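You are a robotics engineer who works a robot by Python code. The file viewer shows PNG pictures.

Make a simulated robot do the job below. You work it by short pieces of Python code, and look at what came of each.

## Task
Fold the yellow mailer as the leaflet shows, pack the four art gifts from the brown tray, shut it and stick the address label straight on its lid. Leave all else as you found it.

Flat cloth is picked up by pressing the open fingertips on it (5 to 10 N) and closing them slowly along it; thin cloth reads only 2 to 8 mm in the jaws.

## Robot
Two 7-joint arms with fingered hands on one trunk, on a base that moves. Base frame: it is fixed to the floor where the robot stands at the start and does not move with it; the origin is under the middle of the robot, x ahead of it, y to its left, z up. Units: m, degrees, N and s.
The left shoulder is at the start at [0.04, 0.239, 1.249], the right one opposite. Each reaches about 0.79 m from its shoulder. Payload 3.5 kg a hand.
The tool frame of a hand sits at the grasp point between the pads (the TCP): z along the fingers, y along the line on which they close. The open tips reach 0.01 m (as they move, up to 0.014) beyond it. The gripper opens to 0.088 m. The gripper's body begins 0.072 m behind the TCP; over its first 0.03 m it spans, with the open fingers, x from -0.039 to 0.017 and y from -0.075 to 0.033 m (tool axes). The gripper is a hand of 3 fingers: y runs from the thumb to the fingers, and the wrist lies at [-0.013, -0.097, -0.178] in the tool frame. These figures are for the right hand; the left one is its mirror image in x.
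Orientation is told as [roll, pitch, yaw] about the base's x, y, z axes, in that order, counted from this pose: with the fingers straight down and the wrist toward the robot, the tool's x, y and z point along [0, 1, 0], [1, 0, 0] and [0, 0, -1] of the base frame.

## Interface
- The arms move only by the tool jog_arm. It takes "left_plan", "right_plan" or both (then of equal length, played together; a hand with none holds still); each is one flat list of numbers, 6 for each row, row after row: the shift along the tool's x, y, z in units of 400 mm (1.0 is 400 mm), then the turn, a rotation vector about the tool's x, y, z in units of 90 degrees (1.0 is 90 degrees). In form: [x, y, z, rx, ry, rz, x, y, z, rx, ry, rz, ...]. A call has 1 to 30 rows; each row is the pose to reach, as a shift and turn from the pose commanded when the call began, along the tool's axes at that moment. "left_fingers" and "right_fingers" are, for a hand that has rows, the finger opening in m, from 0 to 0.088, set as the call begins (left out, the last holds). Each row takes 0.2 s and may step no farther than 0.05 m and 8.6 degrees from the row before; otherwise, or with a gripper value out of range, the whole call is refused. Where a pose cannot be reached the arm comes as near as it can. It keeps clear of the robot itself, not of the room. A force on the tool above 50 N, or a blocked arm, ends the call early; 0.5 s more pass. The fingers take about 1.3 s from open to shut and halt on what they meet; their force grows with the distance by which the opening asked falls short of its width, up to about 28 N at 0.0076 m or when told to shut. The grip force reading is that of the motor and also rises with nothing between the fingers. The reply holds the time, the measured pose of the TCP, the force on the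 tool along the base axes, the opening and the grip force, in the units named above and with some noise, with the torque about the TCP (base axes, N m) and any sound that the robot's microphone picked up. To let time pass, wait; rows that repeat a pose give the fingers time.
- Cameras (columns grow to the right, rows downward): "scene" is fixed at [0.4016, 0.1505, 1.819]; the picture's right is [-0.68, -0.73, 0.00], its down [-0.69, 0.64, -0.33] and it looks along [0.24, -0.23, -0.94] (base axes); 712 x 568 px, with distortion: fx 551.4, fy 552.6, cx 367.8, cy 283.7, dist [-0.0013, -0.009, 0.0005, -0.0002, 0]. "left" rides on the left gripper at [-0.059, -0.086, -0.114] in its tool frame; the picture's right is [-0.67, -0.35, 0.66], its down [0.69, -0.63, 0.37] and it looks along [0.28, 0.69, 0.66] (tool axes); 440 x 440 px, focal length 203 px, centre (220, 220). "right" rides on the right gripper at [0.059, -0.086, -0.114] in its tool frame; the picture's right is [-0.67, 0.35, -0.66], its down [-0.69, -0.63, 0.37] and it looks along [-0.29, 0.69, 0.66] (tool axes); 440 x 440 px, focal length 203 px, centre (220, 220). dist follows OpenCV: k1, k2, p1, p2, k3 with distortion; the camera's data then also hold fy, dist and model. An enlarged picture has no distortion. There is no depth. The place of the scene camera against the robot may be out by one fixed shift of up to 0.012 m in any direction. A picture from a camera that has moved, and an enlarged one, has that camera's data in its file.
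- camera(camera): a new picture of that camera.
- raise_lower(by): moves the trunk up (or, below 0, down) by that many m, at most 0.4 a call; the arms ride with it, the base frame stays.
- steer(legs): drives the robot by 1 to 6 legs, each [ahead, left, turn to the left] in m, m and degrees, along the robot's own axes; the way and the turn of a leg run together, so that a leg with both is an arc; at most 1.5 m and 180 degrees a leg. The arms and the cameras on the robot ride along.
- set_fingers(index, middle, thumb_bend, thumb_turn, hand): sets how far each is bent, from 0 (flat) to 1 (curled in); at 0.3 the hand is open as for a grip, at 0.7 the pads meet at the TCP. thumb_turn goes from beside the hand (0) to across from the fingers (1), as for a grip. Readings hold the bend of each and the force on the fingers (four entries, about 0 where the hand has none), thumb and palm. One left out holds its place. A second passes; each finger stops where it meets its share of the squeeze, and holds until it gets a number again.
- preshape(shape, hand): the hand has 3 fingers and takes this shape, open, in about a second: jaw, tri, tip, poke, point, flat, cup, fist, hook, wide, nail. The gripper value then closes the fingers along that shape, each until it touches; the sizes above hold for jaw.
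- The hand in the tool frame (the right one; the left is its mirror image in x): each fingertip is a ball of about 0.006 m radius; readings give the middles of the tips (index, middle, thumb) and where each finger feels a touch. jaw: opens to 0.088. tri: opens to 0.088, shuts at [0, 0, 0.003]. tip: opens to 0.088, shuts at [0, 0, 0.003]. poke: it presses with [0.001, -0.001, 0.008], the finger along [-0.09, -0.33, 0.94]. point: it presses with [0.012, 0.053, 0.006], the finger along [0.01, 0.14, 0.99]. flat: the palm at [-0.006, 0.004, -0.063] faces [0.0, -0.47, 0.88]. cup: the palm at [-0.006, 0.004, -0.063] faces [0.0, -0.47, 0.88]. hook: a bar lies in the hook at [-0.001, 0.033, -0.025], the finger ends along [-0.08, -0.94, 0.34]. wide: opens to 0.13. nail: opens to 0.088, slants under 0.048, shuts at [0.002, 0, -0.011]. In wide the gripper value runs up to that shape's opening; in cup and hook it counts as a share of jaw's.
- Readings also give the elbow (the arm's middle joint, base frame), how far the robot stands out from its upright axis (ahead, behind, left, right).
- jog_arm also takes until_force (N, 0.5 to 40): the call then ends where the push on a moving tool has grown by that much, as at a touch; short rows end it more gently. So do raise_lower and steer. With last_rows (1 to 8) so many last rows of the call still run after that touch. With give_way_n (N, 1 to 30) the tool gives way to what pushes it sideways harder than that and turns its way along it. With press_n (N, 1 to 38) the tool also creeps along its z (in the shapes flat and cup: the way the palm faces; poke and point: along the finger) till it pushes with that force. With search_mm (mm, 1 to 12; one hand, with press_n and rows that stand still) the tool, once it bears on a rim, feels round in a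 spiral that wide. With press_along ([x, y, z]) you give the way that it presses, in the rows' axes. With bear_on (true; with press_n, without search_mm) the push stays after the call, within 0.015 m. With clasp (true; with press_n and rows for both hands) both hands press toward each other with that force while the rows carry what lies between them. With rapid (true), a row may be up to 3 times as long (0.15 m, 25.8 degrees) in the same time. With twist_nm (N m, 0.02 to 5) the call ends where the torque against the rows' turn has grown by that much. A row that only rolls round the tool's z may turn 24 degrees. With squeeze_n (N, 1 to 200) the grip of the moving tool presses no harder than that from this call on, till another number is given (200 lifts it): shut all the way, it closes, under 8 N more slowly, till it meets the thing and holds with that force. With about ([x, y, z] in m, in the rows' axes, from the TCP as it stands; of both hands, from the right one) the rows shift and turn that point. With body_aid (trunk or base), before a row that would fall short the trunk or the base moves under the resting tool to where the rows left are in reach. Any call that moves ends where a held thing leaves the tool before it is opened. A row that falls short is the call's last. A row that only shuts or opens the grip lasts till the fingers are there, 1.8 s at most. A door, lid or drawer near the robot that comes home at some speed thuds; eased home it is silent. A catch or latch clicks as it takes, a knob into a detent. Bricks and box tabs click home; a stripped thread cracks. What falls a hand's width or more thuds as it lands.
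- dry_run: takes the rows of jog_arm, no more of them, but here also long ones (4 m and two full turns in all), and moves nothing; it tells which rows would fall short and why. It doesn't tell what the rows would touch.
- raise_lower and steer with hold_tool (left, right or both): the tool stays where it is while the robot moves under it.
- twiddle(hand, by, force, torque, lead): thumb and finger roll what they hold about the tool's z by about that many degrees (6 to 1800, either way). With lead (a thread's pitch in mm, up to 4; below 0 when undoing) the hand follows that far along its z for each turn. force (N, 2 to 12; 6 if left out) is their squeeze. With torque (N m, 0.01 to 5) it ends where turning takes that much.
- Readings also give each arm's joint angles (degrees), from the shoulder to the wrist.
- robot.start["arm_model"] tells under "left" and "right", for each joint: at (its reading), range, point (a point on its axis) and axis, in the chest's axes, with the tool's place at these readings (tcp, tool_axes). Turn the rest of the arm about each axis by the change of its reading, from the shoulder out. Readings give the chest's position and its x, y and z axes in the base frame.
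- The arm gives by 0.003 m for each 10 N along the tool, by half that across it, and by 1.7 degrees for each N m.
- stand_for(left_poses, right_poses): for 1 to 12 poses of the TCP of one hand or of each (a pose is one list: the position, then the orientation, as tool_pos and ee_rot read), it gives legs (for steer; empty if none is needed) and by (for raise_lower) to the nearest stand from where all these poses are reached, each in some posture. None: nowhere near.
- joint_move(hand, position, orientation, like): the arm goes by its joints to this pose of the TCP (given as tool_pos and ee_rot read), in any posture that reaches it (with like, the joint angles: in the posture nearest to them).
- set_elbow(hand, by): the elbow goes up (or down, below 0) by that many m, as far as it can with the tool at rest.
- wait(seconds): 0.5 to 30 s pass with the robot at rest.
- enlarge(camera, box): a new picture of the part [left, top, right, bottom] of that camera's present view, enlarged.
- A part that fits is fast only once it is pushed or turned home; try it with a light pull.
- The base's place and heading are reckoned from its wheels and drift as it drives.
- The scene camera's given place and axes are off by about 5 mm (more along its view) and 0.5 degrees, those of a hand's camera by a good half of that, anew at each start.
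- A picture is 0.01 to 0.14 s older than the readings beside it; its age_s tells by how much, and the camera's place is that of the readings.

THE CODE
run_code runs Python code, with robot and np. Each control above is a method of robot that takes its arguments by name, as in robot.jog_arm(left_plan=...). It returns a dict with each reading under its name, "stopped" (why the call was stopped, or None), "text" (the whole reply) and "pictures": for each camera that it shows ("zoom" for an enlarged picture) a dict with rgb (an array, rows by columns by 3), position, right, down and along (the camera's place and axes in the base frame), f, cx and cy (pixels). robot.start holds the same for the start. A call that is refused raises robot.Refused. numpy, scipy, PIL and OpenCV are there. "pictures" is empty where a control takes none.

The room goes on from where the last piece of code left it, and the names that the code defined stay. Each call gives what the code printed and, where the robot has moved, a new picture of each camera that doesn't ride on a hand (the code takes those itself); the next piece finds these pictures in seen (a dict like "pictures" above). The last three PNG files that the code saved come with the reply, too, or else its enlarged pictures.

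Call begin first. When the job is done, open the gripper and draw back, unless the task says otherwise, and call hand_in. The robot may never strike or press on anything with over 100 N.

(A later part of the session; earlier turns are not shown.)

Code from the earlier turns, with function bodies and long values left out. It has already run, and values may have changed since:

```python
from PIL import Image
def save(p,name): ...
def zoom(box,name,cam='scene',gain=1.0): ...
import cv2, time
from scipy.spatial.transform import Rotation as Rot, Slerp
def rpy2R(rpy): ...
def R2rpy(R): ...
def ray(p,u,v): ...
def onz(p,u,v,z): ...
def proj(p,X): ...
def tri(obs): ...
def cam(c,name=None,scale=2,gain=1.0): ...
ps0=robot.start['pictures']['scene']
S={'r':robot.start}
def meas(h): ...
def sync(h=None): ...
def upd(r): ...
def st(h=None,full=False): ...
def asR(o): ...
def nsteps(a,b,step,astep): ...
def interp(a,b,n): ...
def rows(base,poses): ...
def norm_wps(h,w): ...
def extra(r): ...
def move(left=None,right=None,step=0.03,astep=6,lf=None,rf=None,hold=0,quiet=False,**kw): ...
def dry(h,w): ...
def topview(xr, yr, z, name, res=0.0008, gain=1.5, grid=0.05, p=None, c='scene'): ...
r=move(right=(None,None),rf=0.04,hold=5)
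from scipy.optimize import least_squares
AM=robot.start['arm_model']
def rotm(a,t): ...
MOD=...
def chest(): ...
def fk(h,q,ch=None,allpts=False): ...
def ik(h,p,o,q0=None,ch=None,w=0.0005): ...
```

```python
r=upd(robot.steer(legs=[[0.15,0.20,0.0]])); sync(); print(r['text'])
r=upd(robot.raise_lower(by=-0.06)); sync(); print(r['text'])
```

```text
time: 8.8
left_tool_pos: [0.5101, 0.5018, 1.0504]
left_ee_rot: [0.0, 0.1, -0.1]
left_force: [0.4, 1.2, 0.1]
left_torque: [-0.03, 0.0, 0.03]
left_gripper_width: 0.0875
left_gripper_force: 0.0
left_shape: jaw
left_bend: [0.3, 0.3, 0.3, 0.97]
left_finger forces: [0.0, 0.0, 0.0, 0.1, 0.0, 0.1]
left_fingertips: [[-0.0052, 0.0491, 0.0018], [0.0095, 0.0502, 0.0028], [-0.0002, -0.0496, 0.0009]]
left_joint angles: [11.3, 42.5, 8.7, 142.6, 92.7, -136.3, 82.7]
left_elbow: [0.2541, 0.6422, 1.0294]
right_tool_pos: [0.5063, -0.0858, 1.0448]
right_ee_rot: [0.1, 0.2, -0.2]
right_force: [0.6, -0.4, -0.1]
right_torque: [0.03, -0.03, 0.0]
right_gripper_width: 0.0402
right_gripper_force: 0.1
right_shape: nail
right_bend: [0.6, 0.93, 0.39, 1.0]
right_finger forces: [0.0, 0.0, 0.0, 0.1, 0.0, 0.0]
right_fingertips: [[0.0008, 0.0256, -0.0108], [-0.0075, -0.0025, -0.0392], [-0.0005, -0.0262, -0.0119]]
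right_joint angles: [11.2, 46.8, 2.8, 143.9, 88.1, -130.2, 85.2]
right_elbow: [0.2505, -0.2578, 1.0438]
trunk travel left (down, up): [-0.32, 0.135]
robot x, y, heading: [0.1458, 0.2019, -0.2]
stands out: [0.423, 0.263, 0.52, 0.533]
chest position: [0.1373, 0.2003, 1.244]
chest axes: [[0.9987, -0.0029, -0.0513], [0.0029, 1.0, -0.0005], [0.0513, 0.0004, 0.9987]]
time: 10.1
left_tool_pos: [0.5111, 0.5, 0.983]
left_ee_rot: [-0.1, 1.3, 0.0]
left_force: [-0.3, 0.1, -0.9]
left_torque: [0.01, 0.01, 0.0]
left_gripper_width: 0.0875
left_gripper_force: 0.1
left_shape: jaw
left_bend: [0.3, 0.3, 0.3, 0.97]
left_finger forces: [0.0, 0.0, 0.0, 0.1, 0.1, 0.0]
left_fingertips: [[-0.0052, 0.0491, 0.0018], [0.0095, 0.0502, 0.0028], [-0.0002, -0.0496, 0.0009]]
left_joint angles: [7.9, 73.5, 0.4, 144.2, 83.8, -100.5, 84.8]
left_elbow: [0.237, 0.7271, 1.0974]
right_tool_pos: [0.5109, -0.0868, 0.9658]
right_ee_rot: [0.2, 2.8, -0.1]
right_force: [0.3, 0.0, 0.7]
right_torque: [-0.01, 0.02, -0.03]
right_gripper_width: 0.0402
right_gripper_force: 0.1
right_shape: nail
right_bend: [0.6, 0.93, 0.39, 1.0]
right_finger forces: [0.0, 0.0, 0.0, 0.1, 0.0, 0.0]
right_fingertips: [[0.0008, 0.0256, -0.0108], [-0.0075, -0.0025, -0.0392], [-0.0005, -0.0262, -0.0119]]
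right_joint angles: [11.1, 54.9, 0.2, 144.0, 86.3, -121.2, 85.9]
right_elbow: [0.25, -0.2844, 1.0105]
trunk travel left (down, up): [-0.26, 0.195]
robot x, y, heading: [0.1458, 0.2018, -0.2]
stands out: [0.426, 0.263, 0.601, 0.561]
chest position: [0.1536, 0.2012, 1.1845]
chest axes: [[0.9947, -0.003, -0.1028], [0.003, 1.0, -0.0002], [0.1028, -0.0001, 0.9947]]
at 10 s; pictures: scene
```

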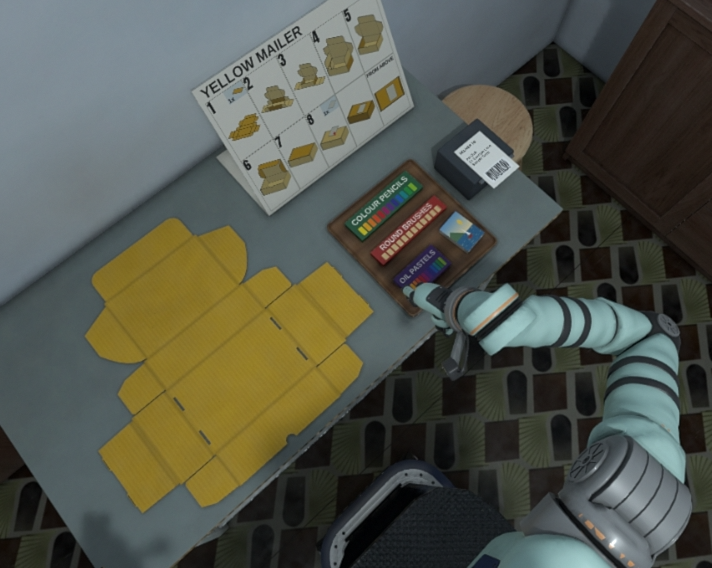

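```python
print(ik('left',[0.66,0.40,0.90],[0,0,-80])); print(ik('right',[0.62,0.17,0.95],[0,0,0]))
r=move(left=[([0.60,0.47,0.95],[0,0,-20]),([0.66,0.38,0.88],[0,0,-80])],right=[([0.60,0.0,0.96],[0,0,0]),([0.62,0.19,0.95],[0,0,0])])
st(full=True)
p=cam('left','a.png',gain=1.4)
print(proj(p,S['r']['right_tool_pos']))
```

```text
(array([ 43.4187,  44.7228, -26.1976,  86.9372, 112.1079, -94.1423, -21.8463]), np.float64(1.8731647128684678e-06), np.float64(0.0003466185673997568))
(array([  62.0003,   30.1374,  -54.9647,  112.6424,   72.8928, -123.996 ,  118.4327]), np.float64(1.610535016857501e-06), np.float64(0.0002583200604689122))
["left joints allow a turn about the tool's z of: [210.0, -170.0]", "right joints allow a turn about the tool's z of: [20.0, -170.0]"]
left pos [0.6617 0.3811 0.8785] rot [-0.6, 0.1, -80.3] F [-0.7, -0.5, 0.8] w 0.0875 gf 0.0 ff [0.0, 0.0, 0.0, 0.1, 0.0, 0.0]
right pos [0.62   0.1899 0.9495] rot [-0.2, 0.1, 0.0] F [0.6, 0.3, 0.1] w 0.0402 gf 0.0 ff [0.0, 0.1, 0.0, 0.0, 0.0, 0.1]
left pos [0.6617 0.3811 0.8785] rot [-0.6, 0.1, -80.3] F [-0.7, -0.5, 0.8] w 0.0875 gf 0.0 ff [0.0, 0.0, 0.0, 0.1, 0.0, 0.0]
    joints [42.5, 40.6, -25.7, 85.5, 108.4, -94.4, -22.1] elbow [0.4002, 0.5985, 1.0141] tips [[-0.0052, 0.0491, 0.0018], [0.0095, 0.0502, 0.0028], [-0.0002, -0.0496, 0.0009]]
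right pos [0.62   0.1899 0.9495] rot [-0.2, 0.1, 0.0] F [0.6, 0.3, 0.1] w 0.0402 gf 0.0 ff [0.0, 0.1, 0.0, 0.0, 0.0, 0.1]
    joints [51.8, 15.3, -42.2, 110.0, 65.9, -137.9, 111.7] elbow [0.4368, -0.0595, 0.9941] tips [[0.0008, 0.0256, -0.0108], [-0.0075, -0.0025, -0.0392], [0.0002, -0.0264, -0.0119]]
[167.4562  62.6869]
at 14 s; pictures: scene, a.png
```

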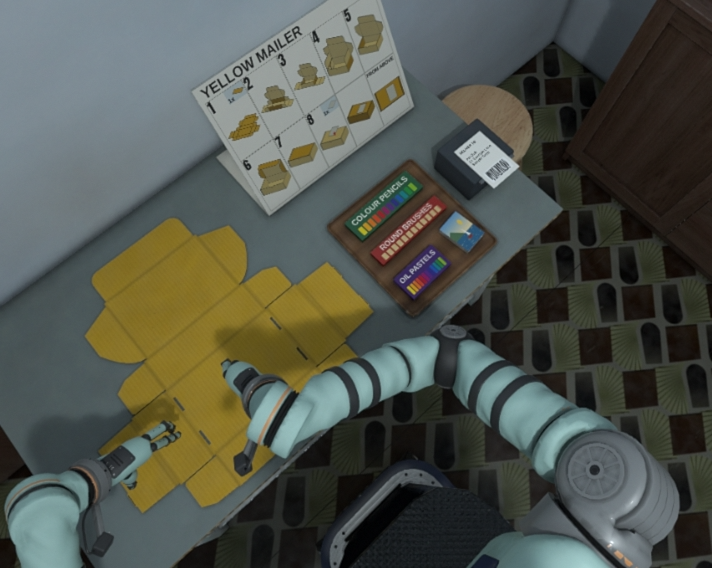

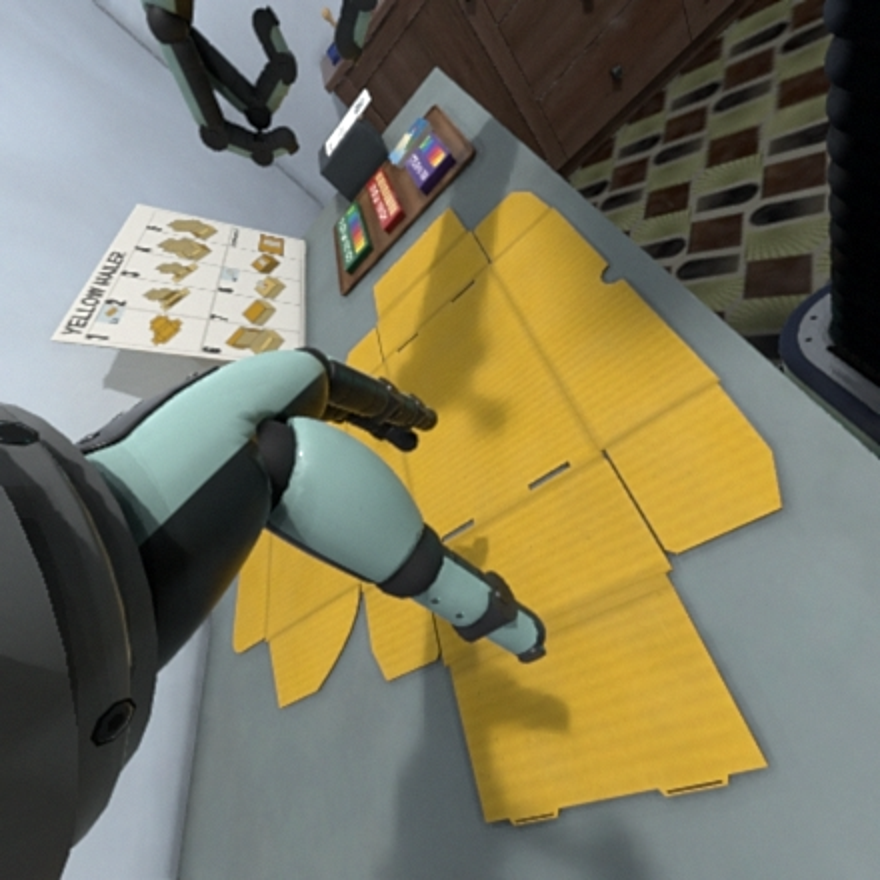

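```python
def look(c,X,half,name,gain=1.4,size=800,up=(0,0,1),marks=None):
    # upright virtual view of point X, half = half width in m at X
    p0=robot.camera(camera=c)['pictures'][c] if c!='scene' else ps0
    X=np.array(X,float); o=np.array(p0['position']); a=X-o; dist=np.linalg.norm(a); a/=dist
    rt=np.cross(a,up); rt/=np.linalg.norm(rt); dn=np.cross(a,rt)
    cs=np.array([proj(p0,X+sx*half*rt+sy*half*dn) for sx in(-1,1) for sy in(-1,1)])
    H,W=p0['rgb'].shape[:2]
    box=[int(max(0,cs[:,0].min())),int(max(0,cs[:,1].min())),int(min(W,cs[:,0].max()+1)),int(min(H,cs[:,1].max()+1))]
    p=robot.enlarge(camera=c,box=box)['pictures']['zoom']
    f=size/2/(half/dist)
    U,V=np.meshgrid(np.arange(size),np.arange(size))
    D=a+((U-size/2)/f)[...,None]*rt+((V-size/2)/f)[...,None]*dn
    Z=D@p['along']
    uu=p['cx']+p['f']*(D@p['right'])/Z; vv=p['cy']+p.get('fy',p['f'])*(D@p['down'])/Z
    im=cv2.remap(p['rgb'],uu.astype(np.float32),vv.astype(np.float32),cv2.INTER_CUBIC)
    im=np.clip(im.astype(float)*gain,0,255).astype(np.uint8).copy()
    v=dict(position=np.array(p['position']),right=rt,down=dn,along=a,f=f,cx=size/2,cy=size/2,rgb=im.copy())
    if marks is not None:
        for m in marks:
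            u=proj(v,m); cv2.drawMarker(im,(int(round(u[0])),int(round(u[1]))),(255,0,0),cv2.MARKER_CROSS,9,1)
    Image.fromarray(im).save(name); return v
def tips(h):
    p,R=meas(h); return np.array([p+R@np.array(t) for t in S['r'][h+'_fingertips']])
r=move(left=([0.66,0.33,0.83],[0,-30,-80]),right=([0.60,0.19,0.85],[0,0,0]))
v=look('left',[0.58,0.19,0.90],0.12,'a.png',marks=tips('right'),gain=1.8)
v=look('left',[0.60,0.19,0.865],0.05,'b.png',marks=tips('right'),gain=2.2)
print(v['position'])
```

```text
["left joints allow a turn about the tool's z of: [180.0, -130.0]", "right joints allow a turn about the tool's z of: [50.0, -310.0]"]
left pos [0.6614 0.3314 0.8288] rot [-0.3, -30.1, -80.1] F [-1.0, -0.1, -0.2] w 0.0875 gf 0.0 ff [0.1, 0.1, 0.0, 0.0, 0.1, 0.0]
right pos [0.6013 0.1892 0.8499] rot [-0.2, 0.1, 0.0] F [0.9, -0.6, 0.0] w 0.0402 gf 0.1 ff [0.0, 0.0, 0.0, 0.1, 0.1, 0.0]
[0.5807 0.449  0.8852]
at 16 s; pictures: scene, a.png, b.png
```

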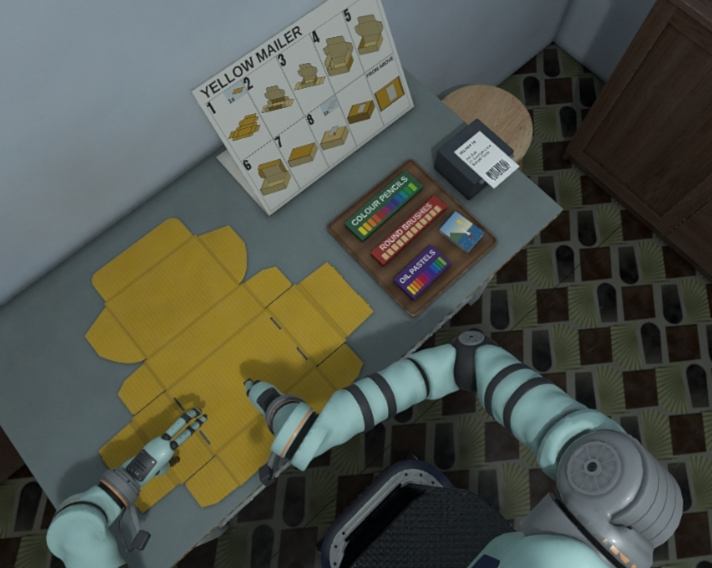

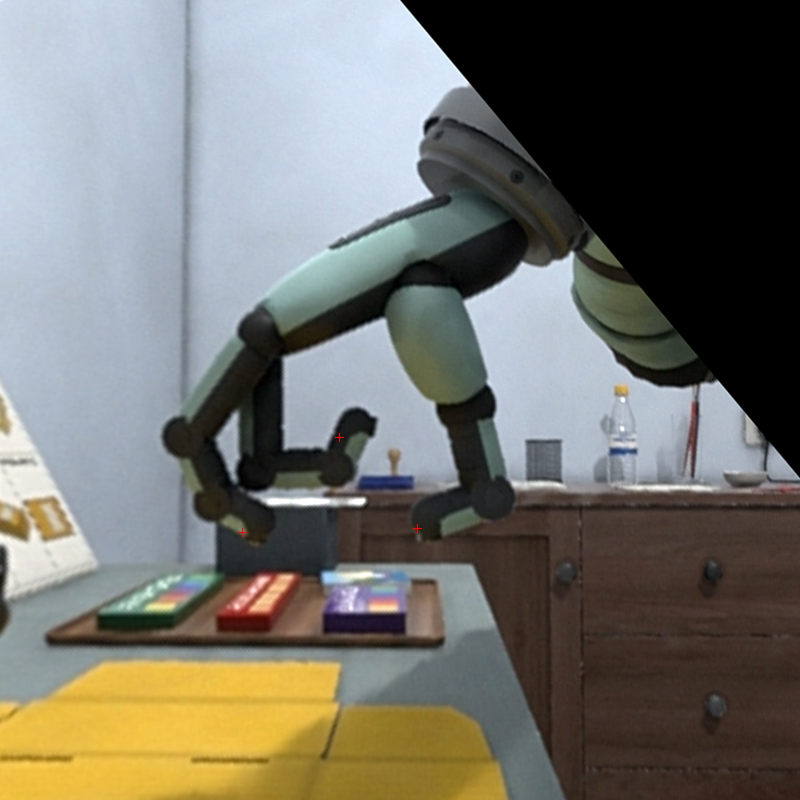

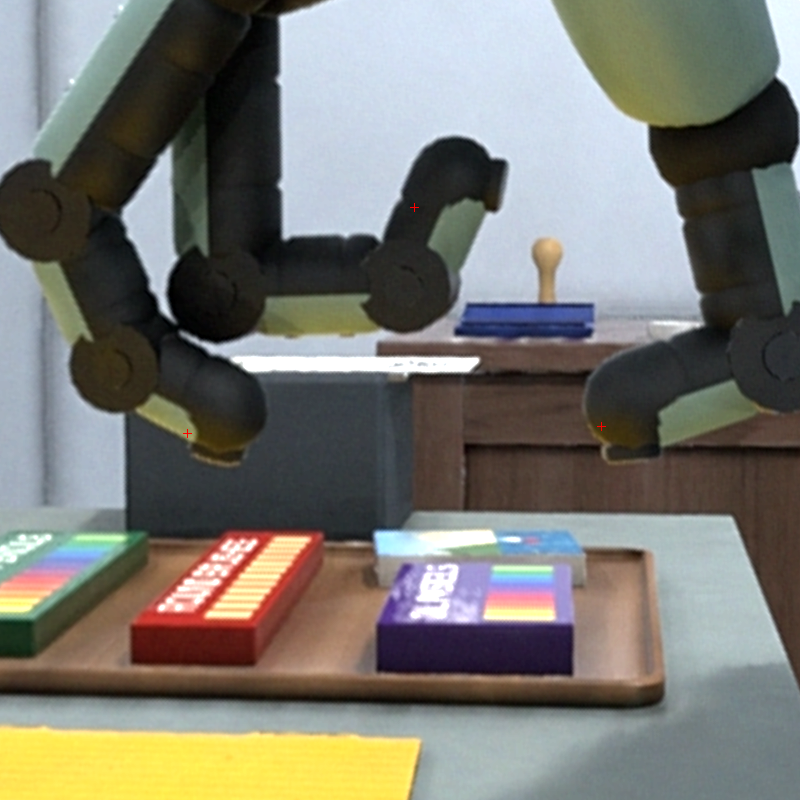

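```python
for i in range(4):
    r=upd(robot.wait(seconds=0.5)); print(r['left_tool_pos'],r['left_ee_rot'],r['right_tool_pos'],r['right_ee_rot'],r['right_force'],r['robot x, y, heading'])
sync()
r=move(left=([0.62,0.50,0.88],[0,0,-60]),right=([0.575,-0.05,0.80],[0,0,0]))
r=move(right=([0.575,-0.05,0.765],None))
r=move(right=([0.575,-0.05,0.735],None),step=0.002,until_force=2.5)
print(tips('right'))
print(r['text'])
```

```text
[0.6613, 0.3315, 0.8288] [-0.4, -29.9, -80.2] [0.6013, 0.1893, 0.8502] [-0.2, 0.1, 0.0] [0.5, 0.3, -0.7] [0.1457, 0.2018, -0.2]
[0.6612, 0.3306, 0.8277] [-0.2, -29.9, -80.1] [0.6014, 0.1892, 0.8502] [-0.2, 0.1, 0.0] [0.2, 0.7, 0.6] [0.1457, 0.2018, -0.2]
[0.6612, 0.3306, 0.8277] [-0.3, -29.9, -80.1] [0.6013, 0.1892, 0.8502] [-0.2, 0.1, 0.0] [0.8, -0.1, 0.4] [0.1457, 0.2018, -0.2]
[0.6612, 0.3307, 0.8278] [-0.3, -29.9, -80.1] [0.6013, 0.1893, 0.8502] [-0.2, 0.1, 0.0] [-0.3, -1.0, -0.4] [0.1457, 0.2018, -0.2]
["left joints allow a turn about the tool's z of: [220.0, -180.0]", "right joints allow a turn about the tool's z of: [100.0, -40.0]"]
left pos [0.6202 0.5003 0.8801] rot [-0.1, 0.2, -59.9] F [-0.2, -0.1, -0.4] w 0.0875 gf 0.1 ff [0.1, 0.0, 0.0, 0.1, 0.0, 0.0]
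right pos [ 0.5738 -0.0495  0.8014] rot [-0.1, 0.1, 0.0] F [0.4, 0.8, 0.0] w 0.0402 gf 0.1 ff [0.1, 0.0, 0.0, 0.0, 0.0, 0.0]
["right joints allow a turn about the tool's z of: [110.0, -50.0]"]
right pos [ 0.5719 -0.0506  0.7654] rot [-0.1, 0.1, 0.0] F [0.1, 0.1, 0.0] w 0.0402 gf 0.0 ff [0.0, 0.0, 0.0, 0.1, 0.0, 0.0]
["right joints allow a turn about the tool's z of: [110.0, -50.0]", "stopped in row 12 (right hand): the force on the tool changed by as much as was asked; the commanded pose now lies on the row's line, as far along as the tool got"]
right pos [ 0.5726 -0.0485  0.7449] rot [-0.2, 0.1, 0.0] F [0.0, -0.6, 1.1] w 0.0401 gf 0.1 ff [1.3, 0.0, 0.0, 0.1, 0.0, 0.2]
STOPPED stopped in row 12 (right hand): the force on the tool changed by as much as was asked; the commanded pose now lies on the row's line, as far along as the tool got
[[ 0.5982 -0.0477  0.7557]
 [ 0.5702 -0.0559  0.7841]
 [ 0.5462 -0.0483  0.7568]]
time: 24.7
left_tool_pos: [0.6203, 0.5002, 0.8801]
left_ee_rot: [-0.1, 0.2, -59.9]
left_force: [0.2, 0.5, -0.5]
left_torque: [0.01, 0.01, -0.03]
left_gripper_width: 0.0875
left_gripper_force: 0.0
left_shape: jaw
left_bend: [0.3, 0.3, 0.3, 0.97]
left_finger forces: [0.1, 0.1, 0.0, 0.0, 0.1, 0.0]
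left_fingertips: [[-0.0052, 0.0491, 0.0018], [0.0095, 0.0502, 0.0028], [-0.0002, -0.0496, 0.0009]]
left_joint angles: [23.7, 54.8, -12.6, 98.6, 105.7, -85.1, -15.0]
left_elbow: [0.308, 0.672, 1.0205]
right_tool_pos: [0.5726, -0.0485, 0.7449]
right_ee_rot: [-0.2, 0.1, 0.0]
right_force: [0.0, -0.6, 1.1]
right_torque: [0.02, -0.03, -0.01]
right_gripper_width: 0.0401
right_gripper_force: 0.1
right_shape: nail
right_bend: [0.6, 0.93, 0.39, 1.0]
right_finger forces: [1.3, 0.0, 0.0, 0.1, 0.0, 0.2]
right_fingertips: [[0.0008, 0.0256, -0.0108], [-0.0075, -0.0025, -0.0392], [0.0002, -0.0264, -0.0119]]
right_touch: [[0.0038, 0.0241, -0.004], -, -]
right_joint angles: [22.6, 55.7, -50.9, 111.8, 31.1, -68.4, 85.7]
right_elbow: [0.2926, -0.2676, 1.0095]
right joints allow a turn about the tool's z of: [110.0, -50.0]
trunk travel left (down, up): [-0.26, 0.195]
robot x, y, heading: [0.1457, 0.2018, -0.2]
stands out: [0.515, 0.263, 0.548, 0.542]
chest position: [0.1539, 0.2004, 1.1824]
chest axes: [[0.9946, -0.0029, -0.1039], [0.0029, 1.0, -0.0002], [0.1039, -0.0001, 0.9946]]
stopped in row 12 (right hand): the force on the tool changed by as much as was asked; the commanded pose now lies on the row's line, as far along as the tool got
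at 25 s; pictures: scene
```

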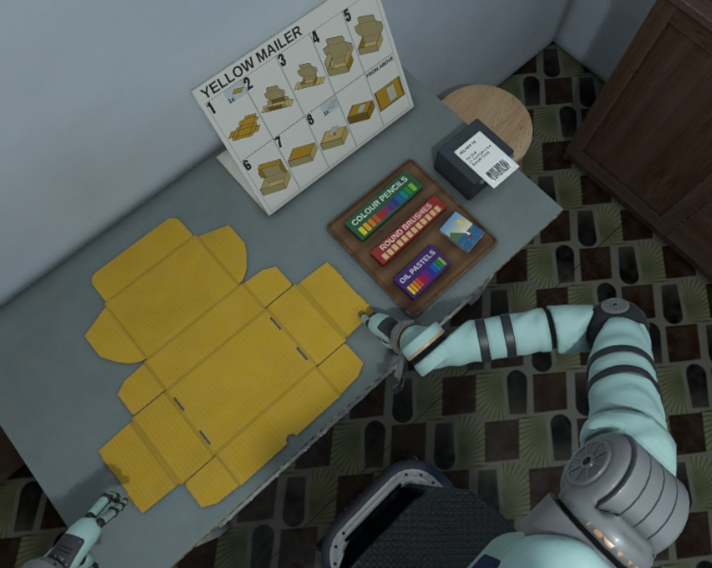

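```python
ZT=0.749
_extra=extra
def extra(r): return [l for l in _extra(r) if 'joints allow' not in l]
v=look('right',[0.60,-0.03,0.752],0.04,'a.png',marks=tips('right'),gain=1.6)
r=move(right=([0.60,0.02,0.84],[0,0,30]),left=([0.62,0.40,0.84],[0,0,-30]))
pr1=cam('right'); pl1=cam('left')
topview([0.52,0.9],[-0.12,0.26],ZT+0.003,'b.png',res=0.0004,p=pr1,gain=1.2)
topview([0.52,0.9],[0.15,0.53],ZT+0.003,'c.png',res=0.0004,p=pl1,gain=1.2)
```

```text
left pos [0.6192 0.4004 0.8404] rot [-0.2, 0.2, -29.9] F [0.7, 0.3, 0.0] w 0.0875 gf 0.1 ff [0.0, 0.0, 0.0, 0.0, 0.1, 0.0]
right pos [0.6001 0.019  0.8398] rot [0.0, -0.2, 29.8] F [0.4, -0.3, 0.2] w 0.0402 gf 0.1 ff [0.0, 0.0, 0.1, 0.1, 0.1, 0.1]
at 27 s; pictures: scene, a.png, b.png, c.png
```

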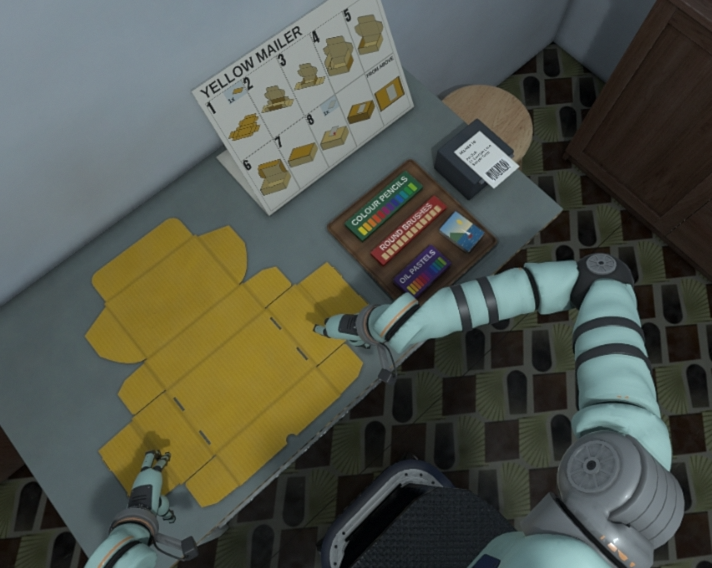

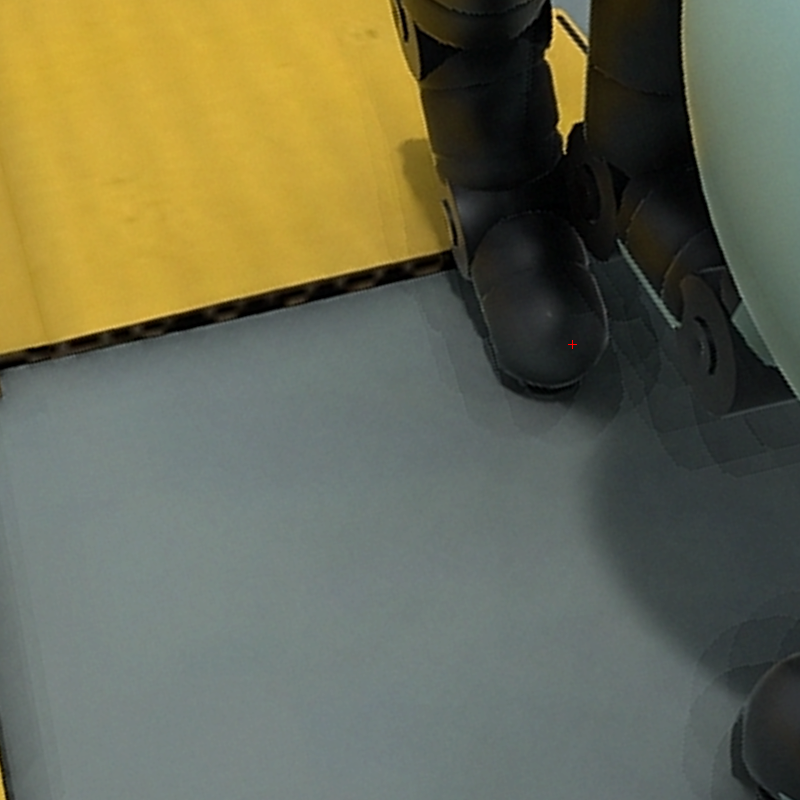

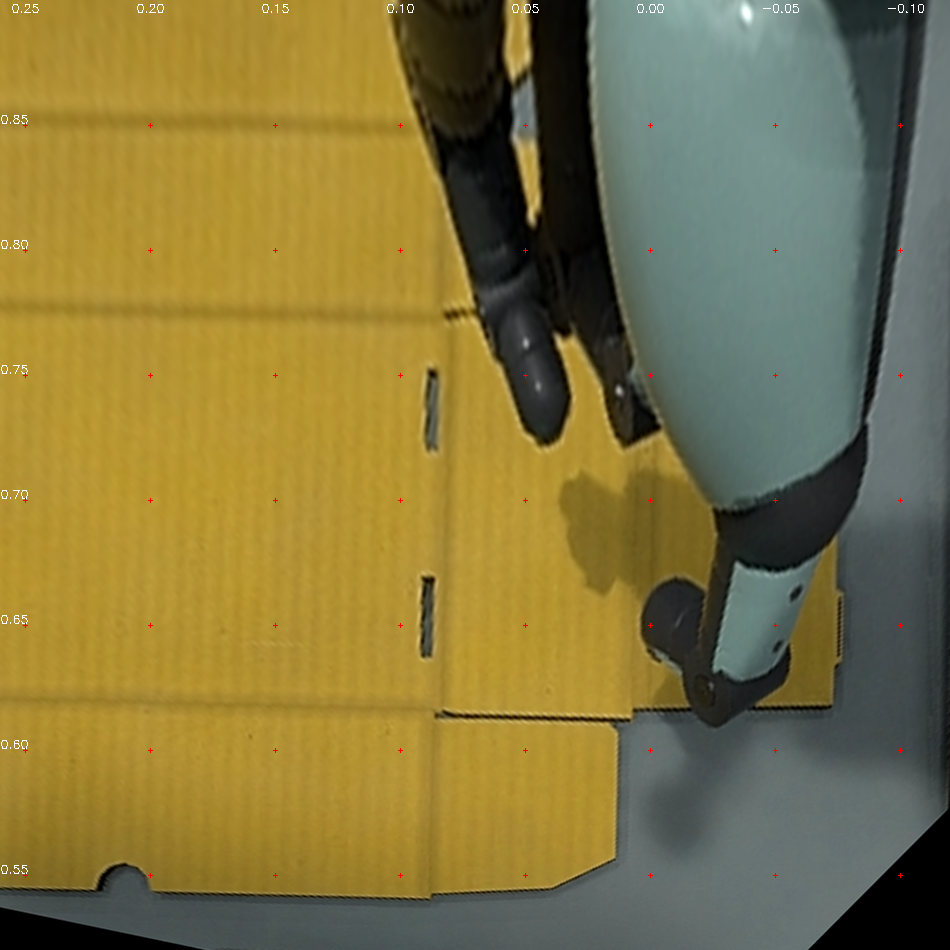

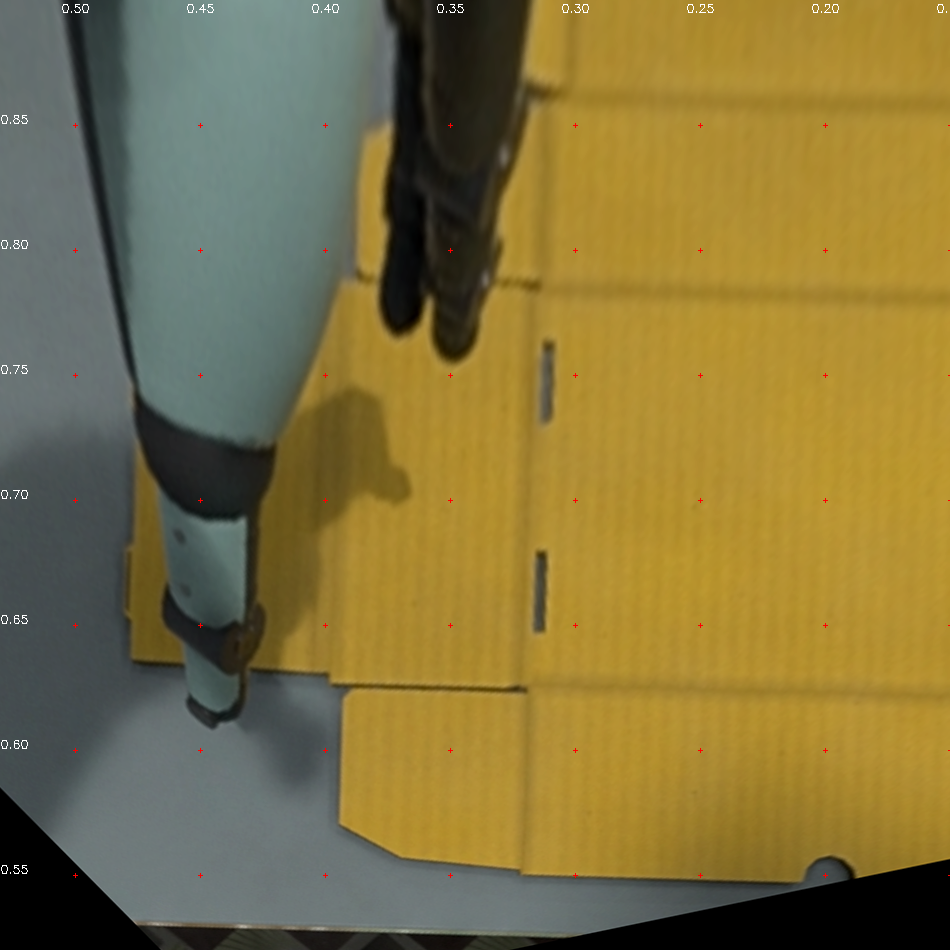

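```python
shots=[]
def shot(h):
    r=upd(robot.wait(seconds=0.5))
    p=cam(h); shots.append((h,p,meas(h)))
PR=[([0.60,0.02,0.84],[0,0,30]),([0.66,0.02,0.82],[0,0,80]),([0.74,0.08,0.86],[0,0,100]),([0.72,0.10,0.86],[0,15,45]),([0.64,0.10,0.83],[0,-25,50]),([0.62,0.12,0.84],[0,0,0]),([0.62,0.16,0.90],[20,-10,10]),([0.62,0.0,0.92],[0,0,60])]
def mir(p,o,yc=0.203): return ([p[0],2*yc-p[1],p[2]],[-o[0],o[1],-o[2]])
move(left=([0.60,0.55,0.90],[0,0,-30]),quiet=True)
for p,o in PR:
    move(right=(p,o),quiet=True); shot('right')
move(right=([0.58,-0.15,0.92],[0,0,30]),quiet=True)
for p,o in PR:
    move(left=mir(p,o),quiet=True); shot('left')
move(left=([0.58,0.58,0.92],[0,0,-30]))
import pickle; pickle.dump(shots,open('shots.pkl','wb'))
pref=topview([0.50,1.10],[-0.11,0.52],ZT+0.003,'a.png',res=0.0006)
```

```text
left pos [0.5786 0.5816 0.9189] rot [0.0, 0.1, -30.3] F [0.1, 0.5, -1.3] w 0.0875 gf 0.1 ff [0.0, 0.0, 0.1, 0.1, 0.1, 0.1]
at 73 s; pictures: scene, a.png
```

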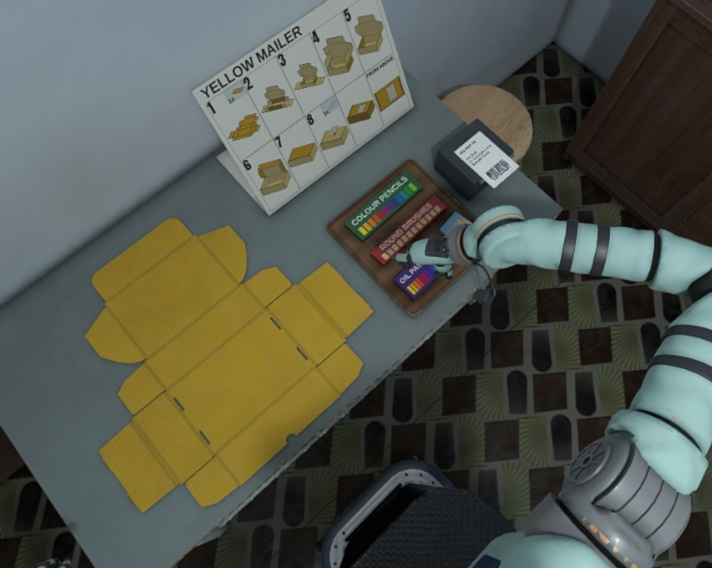

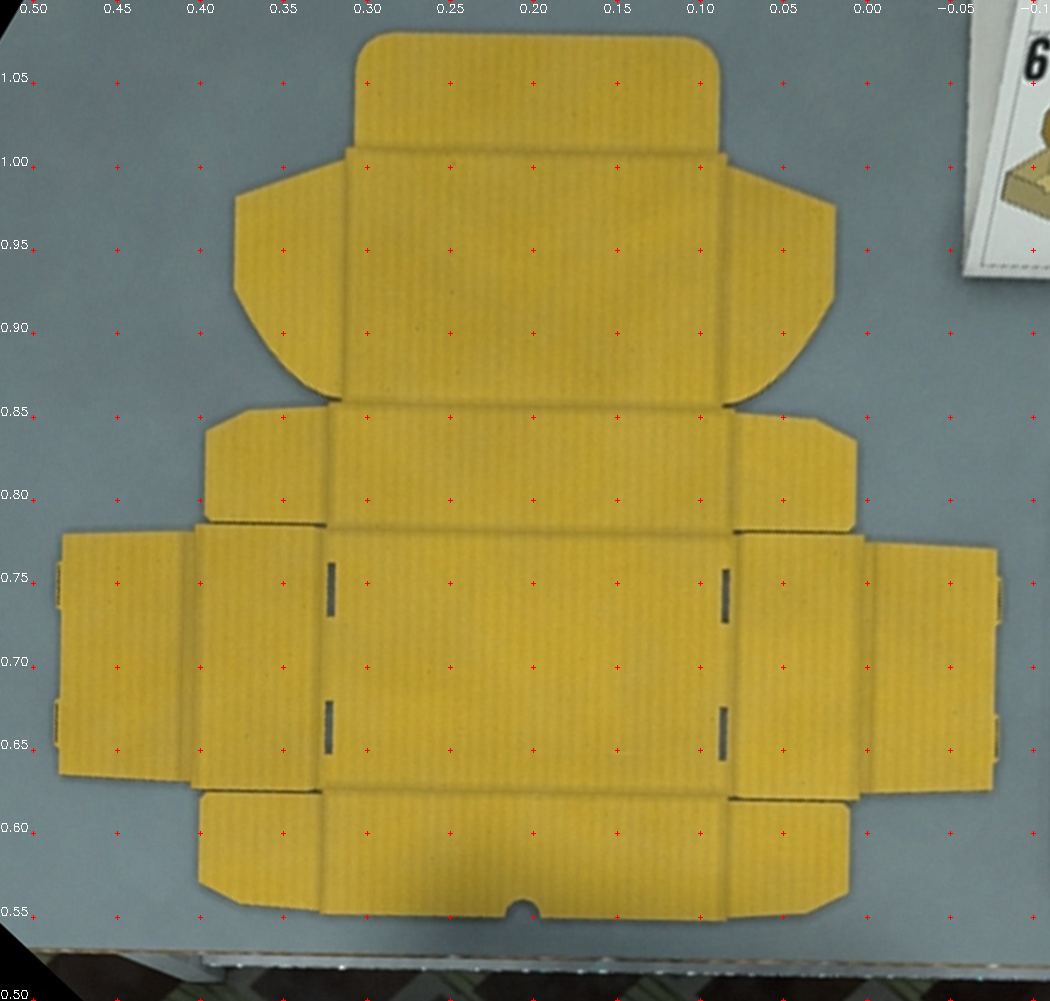

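```python
ZB=ZT+0.003
def rect(p,X0,half,res=0.0005,z=None):
    z=ZB if z is None else z
    n=int(round(half/res)); g=np.arange(-n,n+1)*res
    Y,X=np.meshgrid(X0[1]-g,X0[0]-g)
    D=np.stack([X,Y,np.full_like(X,z)],-1)-p['position']; Z=D@p['along']
    U=p['cx']+p['f']*(D@p['right'])/Z; V=p['cy']+p.get('fy',p['f'])*(D@p['down'])/Z
    H,W=p['rgb'].shape[:2]
    ok=(Z.min()>0.01) and U.min()>0 and V.min()>0 and U.max()<W-1 and V.max()<H-1
    return cv2.remap(p['rgb'],U.astype(np.float32),V.astype(np.float32),cv2.INTER_LINEAR).astype(np.float32),ok
def yel(im): return ((im[...,0]+im[...,1])/2-im[...,2]).astype(np.float32)
fpx=[(331,563),(331,616),(329,701),(329,754),(726,569),(726,623),(723,707),(723,760),(522,905),(63,534),(59,774),(997,549),(993,790),(199,882),(849,893),(205,431),(857,441),(236,198),(835,205),(195,790),(857,800),(200,526),(860,533),(335,402),(730,408),(348,152),(724,158)]
feat=np.array([[1.10-v*0.0006,0.52-u*0.0006,ZB] for u,v in fpx])
CAL={'left':np.zeros(6),'right':np.zeros(6),'scene':np.zeros(6)}
def fix(p,c,par=None):
    # offsets in the camera's own axes for the hand cameras, in base axes for the scene
    par=CAL[c] if par is None else par
    if c=='scene':
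        dR=Rot.from_rotvec(par[3:]).as_matrix(); pos=np.array(p['position'])+par[:3]
    else:
        A=p['A']; dR=Rot.from_rotvec(A@par[3:]).as_matrix(); pos=np.array(p['position'])+A@par[:3]
    q=dict(p); q['position']=pos
    for k in('right','down','along'): q[k]=dR@np.array(p[k])
    return q
for h,p,m in shots: p['A']=np.array([p['right'],p['down'],p['along']]).T
refpx=[proj(pref,f) for f in feat]
def match():
    obs=[]; pr=fix(pref,'scene')
    for si,(h,p,m) in enumerate(shots):
        q=fix(p,h)
        for fi in range(len(feat)):
            X=onz(pr,*refpx[fi],ZB)
            if np.linalg.norm(X-q['position'])>0.42: continue
            T,_=rect(pr,X,0.010); I,ok=rect(q,X,0.024)
            if not ok: continue
            c=cv2.matchTemplate(cv2.GaussianBlur(yel(I),(0,0),1),cv2.GaussianBlur(yel(T),(0,0),1.5),cv2.TM_CCOEFF_NORMED)
            _,mx,_,loc=cv2.minMaxLoc(c)
            if mx<0.93 or min(loc)<1 or max(loc)>c.shape[0]-2: continue
            Xm=X+np.array([-(loc[1]-28)*0.0005,-(loc[0]-28)*0.0005,0])
            obs.append((si,fi,proj(q,Xm)))
    return obs
for it in range(2):
    obs=match()
    def res(x):
        pr=fix(pref,'scene',x[12:18]); Xs=[onz(pr,*u,ZB) for u in refpx]
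        Q=[fix(p,h,x[0:6] if h=='left' else x[6:12]) for h,p,m in shots]
        e=[(onz(Q[si],*uv,ZB)-Xs[fi])[:2]/0.001 for si,fi,uv in obs]
        pri=np.r_[x[0:3]/0.003,x[3:6]/0.006,x[6:9]/0.003,x[9:12]/0.006,x[12:15]/0.01,x[15:18]/0.01]
        return np.r_[np.ravel(e),pri]
    s=least_squares(res,np.r_[CAL['left'],CAL['right'],CAL['scene']],loss='soft_l1',x_scale=0.003)
    CAL={'left':s.x[:6],'right':s.x[6:12],'scene':s.x[12:]}
    e=res(s.x)[:-18].reshape(-1,2); print(len(obs),np.median(np.linalg.norm(e,axis=1)),CAL)
for si in range(len(shots)):
    k=[i for i,o in enumerate(obs) if o[0]==si]; print(si,shots[si][0],len(k),e[k].mean(0) if k else None,e[k].std(0) if k else None)
```

```text
140 1.0299739627557252 {'left': array([ 0.0006,  0.004 , -0.0001, -0.0067,  0.0015, -0.0003]), 'right': array([ 0.0021,  0.0019,  0.0028, -0.003 , -0.002 ,  0.0013]), 'scene': array([ 0.0031,  0.0027, -0.0031, -0.0019,  0.0064, -0.0086])}
143 1.035232387424826 {'left': array([ 0.0006,  0.0041, -0.0002, -0.0067,  0.0021,  0.0017]), 'right': array([ 0.0019,  0.0014,  0.0026, -0.0046, -0.0017,  0.0018]), 'scene': array([ 0.0032,  0.0024, -0.0026, -0.0013,  0.0068, -0.0095])}
0 right 9 [0.3894 0.8127] [0.3554 0.3489]
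1 right 8 [-0.4676  1.3173] [0.3217 0.2584]
2 right 10 [ 1.0414 -0.4393] [0.435  0.5207]
3 right 11 [-0.5959 -0.8177] [0.3721 0.241 ]
4 right 10 [-0.9544 -0.3915] [0.7152 0.2589]
5 right 8 [-0.0253  0.1767] [0.4692 0.3529]
6 right 8 [0.9814 0.3939] [0.4352 0.7569]
7 right 9 [1.5099 0.3119] [0.5703 0.7439]
8 left 9 [-0.5528  1.4144] [0.4734 0.7086]
9 left 7 [-0.2374  1.1498] [0.2334 1.1157]
10 left 8 [-0.724  -0.2696] [0.2517 0.4549]
11 left 14 [ 0.9845 -0.5016] [0.4537 0.4337]
12 left 5 [ 1.7701 -2.0057] [1.9608 1.3233]
13 left 10 [-1.0195 -0.0152] [1.0107 0.6902]
14 left 8 [-0.707   0.1993] [0.2654 0.3698]
15 left 9 [-0.0713 -0.4937] [0.557 0.303]
at 73 s; pictures: none, as the robot has not moved
```

```python
AT={h:[m[1].T@p['A'] for hh,p,m in shots if hh==h][0] for h in('left','right')}
ps0raw=robot.start['pictures']['scene']; ps0=fix(ps0raw,'scene')
def fixp(p,c):
    p=dict(p)
    if c!='scene': p['A']=meas(c)[1]@AT[c]
    return fix(p,c)
def cam(c,name=None,scale=2,gain=1.3):
    p=fixp(robot.camera(camera=c)['pictures'][c],c)
    if name:
        im=np.clip(p['rgb'].astype(float)*gain,0,255).astype(np.uint8)
        Image.fromarray(im).resize((im.shape[1]*scale,im.shape[0]*scale),Image.BICUBIC).save(name)
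    return p
def enl(c,box): return fixp(robot.enlarge(camera=c,box=[int(b) for b in box])['pictures']['zoom'],c)
def look(c,X,half,name,gain=1.4,size=800,up=(0,0,1),marks=None,lines=None):
    p0=cam(c) if c!='scene' else ps0
    X=np.array(X,float); o=np.array(p0['position']); a=X-o; dist=np.linalg.norm(a); a/=dist
    if c=='scene' and up==(0,0,1): up=(1,0,0)
    rt=np.cross(a,up); rt/=np.linalg.norm(rt); dn=np.cross(a,rt)
    pts=[X+sx*half*rt+sy*half*dn for sx in(-1,1) for sy in(-1,1)]
    H,W=p0['rgb'].shape[:2]
    if min((q-o)@p0['along'] for q in pts)<0.02: p=p0
    else:
        cs=np.array([proj(p0,q) for q in pts])
        box=[int(max(0,cs[:,0].min())),int(max(0,cs[:,1].min())),int(min(W,cs[:,0].max()+1)),int(min(H,cs[:,1].max()+1))]
        if box[2]-box[0]<8 or box[3]-box[1]<8: print('not in view of',c); return None
        p=enl(c,box)
    f=size/2/(half/dist)
    U,V=np.meshgrid(np.arange(size),np.arange(size))
    D=a+((U-size/2)/f)[...,None]*rt+((V-size/2)/f)[...,None]*dn
    Z=np.maximum(D@p['along'],1e-3)
    uu=p['cx']+p['f']*(D@p['right'])/Z; vv=p['cy']+p.get('fy',p['f'])*(D@p['down'])/Z
    im=cv2.remap(p['rgb'],uu.astype(np.float32),vv.astype(np.float32),cv2.INTER_CUBIC)
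    im=np.clip(im.astype(float)*gain,0,255).astype(np.uint8).copy()
    v=dict(position=np.array(p['position']),right=rt,down=dn,along=a,f=f,cx=size/2,cy=size/2,rgb=im.copy())
    I=lambda m: tuple(int(round(x)) for x in proj(v,m))
    if marks is not None:
        for m in marks: cv2.drawMarker(im,I(m),(255,0,0),cv2.MARKER_CROSS,9,1)
    if lines is not None:
        for L in lines:
            for i in range(len(L)-1): cv2.line(im,I(L[i]),I(L[i+1]),(0,0,255),1)
    Image.fromarray(im).save(name); return v
_top=topview
def topview(xr,yr,z,name,p=None,**k):
    if p is None:
        cs=np.array([proj(ps0,[x,y,z]) for x in xr for y in yr])
        p=enl('scene',[max(0,cs[:,0].min()-3),max(0,cs[:,1].min()-3),min(712,cs[:,0].max()+3),min(568,cs[:,1].max()+3)])
    return _top(xr,yr,z,name,p=p,**k)
pr=fix(pref,'scene'); F=np.array([onz(pr,*u,ZB) for u in refpx])
C=F[:8].mean(0); d=F[:4].mean(0)-F[4:8].mean(0); th=np.arctan2(d[1],d[0])-np.pi/2
print(C,np.degrees(th))
BOX={'c':np.array([C[0],C[1],ZT]),'th':th}
def Rz(t): return np.array([[np.cos(t),-np.sin(t),0],[np.sin(t),np.cos(t),0],[0,0,1]])
def B(x,y,z): return BOX['c']+Rz(BOX['th'])@np.array([x,y,z])
def Bi(P): return Rz(BOX['th']).T@(np.array(P)-BOX['c'])
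def blk(u,v):
    X=np.array([1.10-v*0.0006,0.52-u*0.0006,ZB]); return Bi(onz(pr,*proj(pref,X),ZB))[:2]
for n,(u,v) in dict(frontcrease=(522,793),backcrease=(530,531),frontedge=(620,918),lidcrease=(530,405),tuckcrease=(535,151),tuckedge=(535,35),sideL=(325,660),sideR=(734,665),spineL1=(193,655),spineL2=(184,655),spineR1=(862,667),spineR2=(871,667),innerL=(61,655),innerR=(995,670),earcreaseL=(323,850),earcreaseR=(728,855),earL=(200,840),earR=(850,850),dustcL=(345,280),dustcR=(724,280),dustL=(235,245),dustR=(835,250),tuckL=(355,110),tuckR=(719,110)).items(): print(n,blk(u,v))
print([Bi(f)[:2] for f in F[:8]])
```

```text
[0.6981 0.2016 0.752 ] -1.4286657823111257
frontcrease [-0.0784  0.002 ]
backcrease [ 0.0779 -0.0004]
frontedge [-0.1521 -0.0578]
lidcrease [0.1529 0.0007]
tuckcrease [0.3039 0.    ]
tuckedge [0.3728 0.0011]
sideL [-0.0009  0.1208]
sideR [-0.     -0.1235]
spineL1 [0.0008 0.1996]
spineL2 [0.0007 0.205 ]
spineR1 [-0.  -0.2]
spineR2 [ 0.0001 -0.2054]
innerL [-0.0004  0.2784]
innerR [-0.0006 -0.2795]
earcreaseL [-0.1143  0.1204]
earcreaseR [-0.1135 -0.1217]
earL [-0.1095  0.1939]
earR [-0.1093 -0.1946]
dustcL [0.2254 0.1121]
dustcR [ 0.2291 -0.1139]
dustL [0.2452 0.178 ]
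dustR [ 0.248  -0.1798]
tuckL [0.3265 0.1076]
tuckR [ 0.33   -0.1093]
[array([0.0569, 0.118 ]), array([0.0254, 0.1176]), array([-0.0253,  0.1181]), array([-0.0569,  0.1176]), array([ 0.0571, -0.1178]), array([ 0.0249, -0.1183]), array([-0.0252, -0.1173]), array([-0.0568, -0.1178])]
at 73 s; pictures: none, as the robot has not moved
```

```python
r=move(left=([0.66,0.36,0.83],[0,-30,-80]),right=([0.60,0.15,0.85],[0,0,0]),quiet=True)
r=upd(robot.set_fingers(hand='right',index=0.0,middle=0.0)); print(r['right_fingertips'],r['right_bend'],r['right_shape'],extra(r))
v=look('left',[0.61,0.15,0.90],0.12,'a.png',marks=tips('right'),gain=1.8)
for b in (0.1,0.2):
    r=upd(robot.set_fingers(hand='right',index=b,middle=b)); print(b,r['right_fingertips'],r['right_bend'])
r=upd(robot.set_fingers(hand='right',index=0.0,middle=0.0))
```

```text
[[0.0092, 0.0754, -0.0161], [-0.009, 0.0567, -0.0055], [0.0002, -0.0269, -0.0104]] [0.07, 0.26, 0.39, 1.0] fingers []
0.1 [[0.0078, 0.0727, -0.0106], [-0.0093, 0.0768, -0.0063], [0.0009, -0.0273, -0.0115]] [0.11, 0.11, 0.39, 1.0]
0.2 [[0.0057, 0.062, -0.004], [-0.0087, 0.0638, 0.0001], [0.0004, -0.0274, -0.0101]] [0.19, 0.2, 0.39, 1.0]
at 82 s; pictures: scene, a.png
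```

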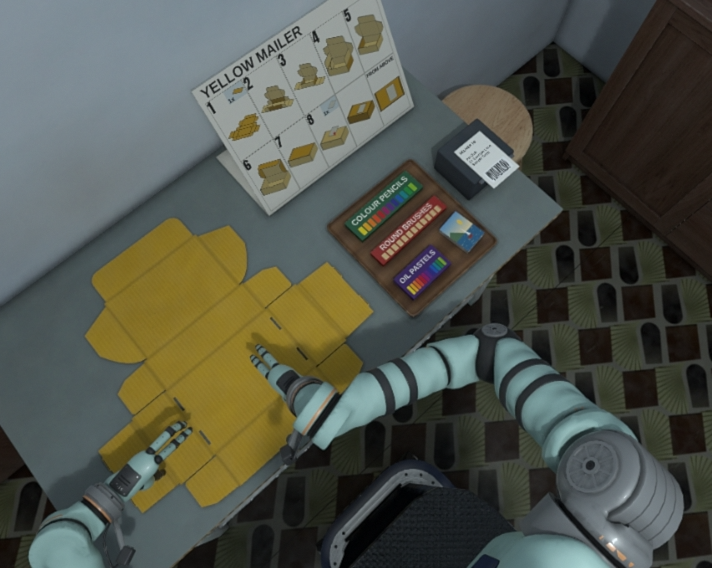

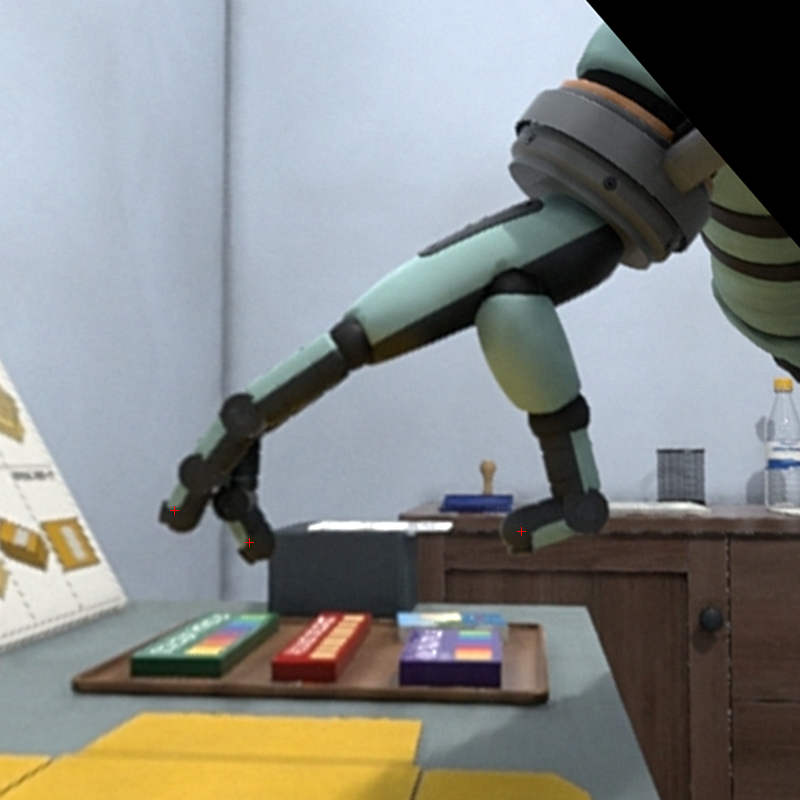

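```python
r=upd(robot.wait(seconds=0.5)); print(r['right_fingertips'],r['right_bend'])
def O(roll,pitch,yaw): return rpy2R([roll,pitch,yaw+np.degrees(BOX['th'])])
def tipl(h,i): return np.array(S['r'][h+'_fingertips'][i])
def at(h,i,X,R,loc=None): return (np.array(X)-R@(tipl(h,i) if loc is None else np.array(loc)),R)
def resync(h):
    # unloaded: take the measured pose
    sync(h)
def press(h,n=6,rows_=6,bear=True,**kw):
    a={h+'_plan':[0.]*6*rows_}
    if bear: a['bear_on']=True
    r=upd(robot.jog_arm(press_n=n,**a,**kw)); sync(h); print(extra(r)); st(h); return r
sync()
move(right=at('right',2,B(-0.165,-0.05,0.05),O(0,0,5)),left=(B(0.02,0.065,0.05),O(0,0,-90)))
move(left=(B(0.02,0.065,0.018),None))
move(left=(B(0.02,0.065,0.0),None),step=0.002,until_force=3)
print(tips('left'))
press('left',7)
move(right=at('right',2,B(-0.165,-0.05,0.014),O(0,0,5)))
print([Bi(t) for t in tips('right')])
v=look('right',B(-0.15,-0.05,0.005),0.04,'a.png',marks=tips('right'),gain=1.6)
```

```text
[[0.0106, 0.0808, -0.0206], [-0.0086, 0.0892, -0.0155], [0.0004, -0.0274, -0.0101]] [0.0, 0.0, 0.38, 1.0]
left pos [0.7183 0.2644 0.8008] rot [-0.1, 0.2, -91.7] F [0.3, -0.4, -0.6] w 0.0875 gf 0.1 ff [0.0, 0.1, 0.1, 0.0, 0.0, 0.1]
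right pos [0.5576 0.1561 0.79  ] rot [0.2, 0.2, 3.3] F [-0.9, 0.2, -0.5] w 0.0938 gf 0.0 ff [0.0, 0.0, 0.0, 0.0, 0.0, 0.0]
left pos [0.7172 0.2643 0.7687] rot [-0.1, 0.1, -91.7] F [-0.2, 0.1, 0.8] w 0.0875 gf 0.1 ff [0.0, 0.0, 0.0, 0.1, 0.1, 0.1]
["stopped in row 5 (left hand): the force on the tool changed by as much as was asked; the commanded pose now lies on the row's line, as far along as the tool got"]
left pos [0.7187 0.2653 0.7622] rot [-0.1, 0.1, -91.7] F [0.3, 0.7, 1.1] w 0.0875 gf 0.0 ff [0.0, 0.6, 0.0, 0.0, 0.0, 0.0]
STOPPED stopped in row 5 (left hand): the force on the tool changed by as much as was asked; the commanded pose now lies on the row's line, as far along as the tool got
[[0.712  0.2164 0.7603]
 [0.7267 0.2148 0.7593]
 [0.72   0.3149 0.7614]]
[]
left pos [0.7195 0.2643 0.762 ] rot [0.3, -0.4, -91.5] F [-1.0, 1.9, 8.2] w 0.0873 gf 0.2 ff [0.0, 8.9, 0.0, 0.1, 0.0, 0.1]
right pos [0.5584 0.158  0.7536] rot [0.2, 0.1, 3.3] F [-0.2, 0.5, 0.1] w 0.0938 gf 0.0 ff [0.1, 0.0, 0.0, 0.0, 0.0, 0.0]
[array([-0.0589, -0.0299,  0.0251]), array([-0.049 , -0.0483,  0.0199]), array([-0.1659, -0.049 ,  0.0147])]
at 89 s; pictures: scene, a.png
```

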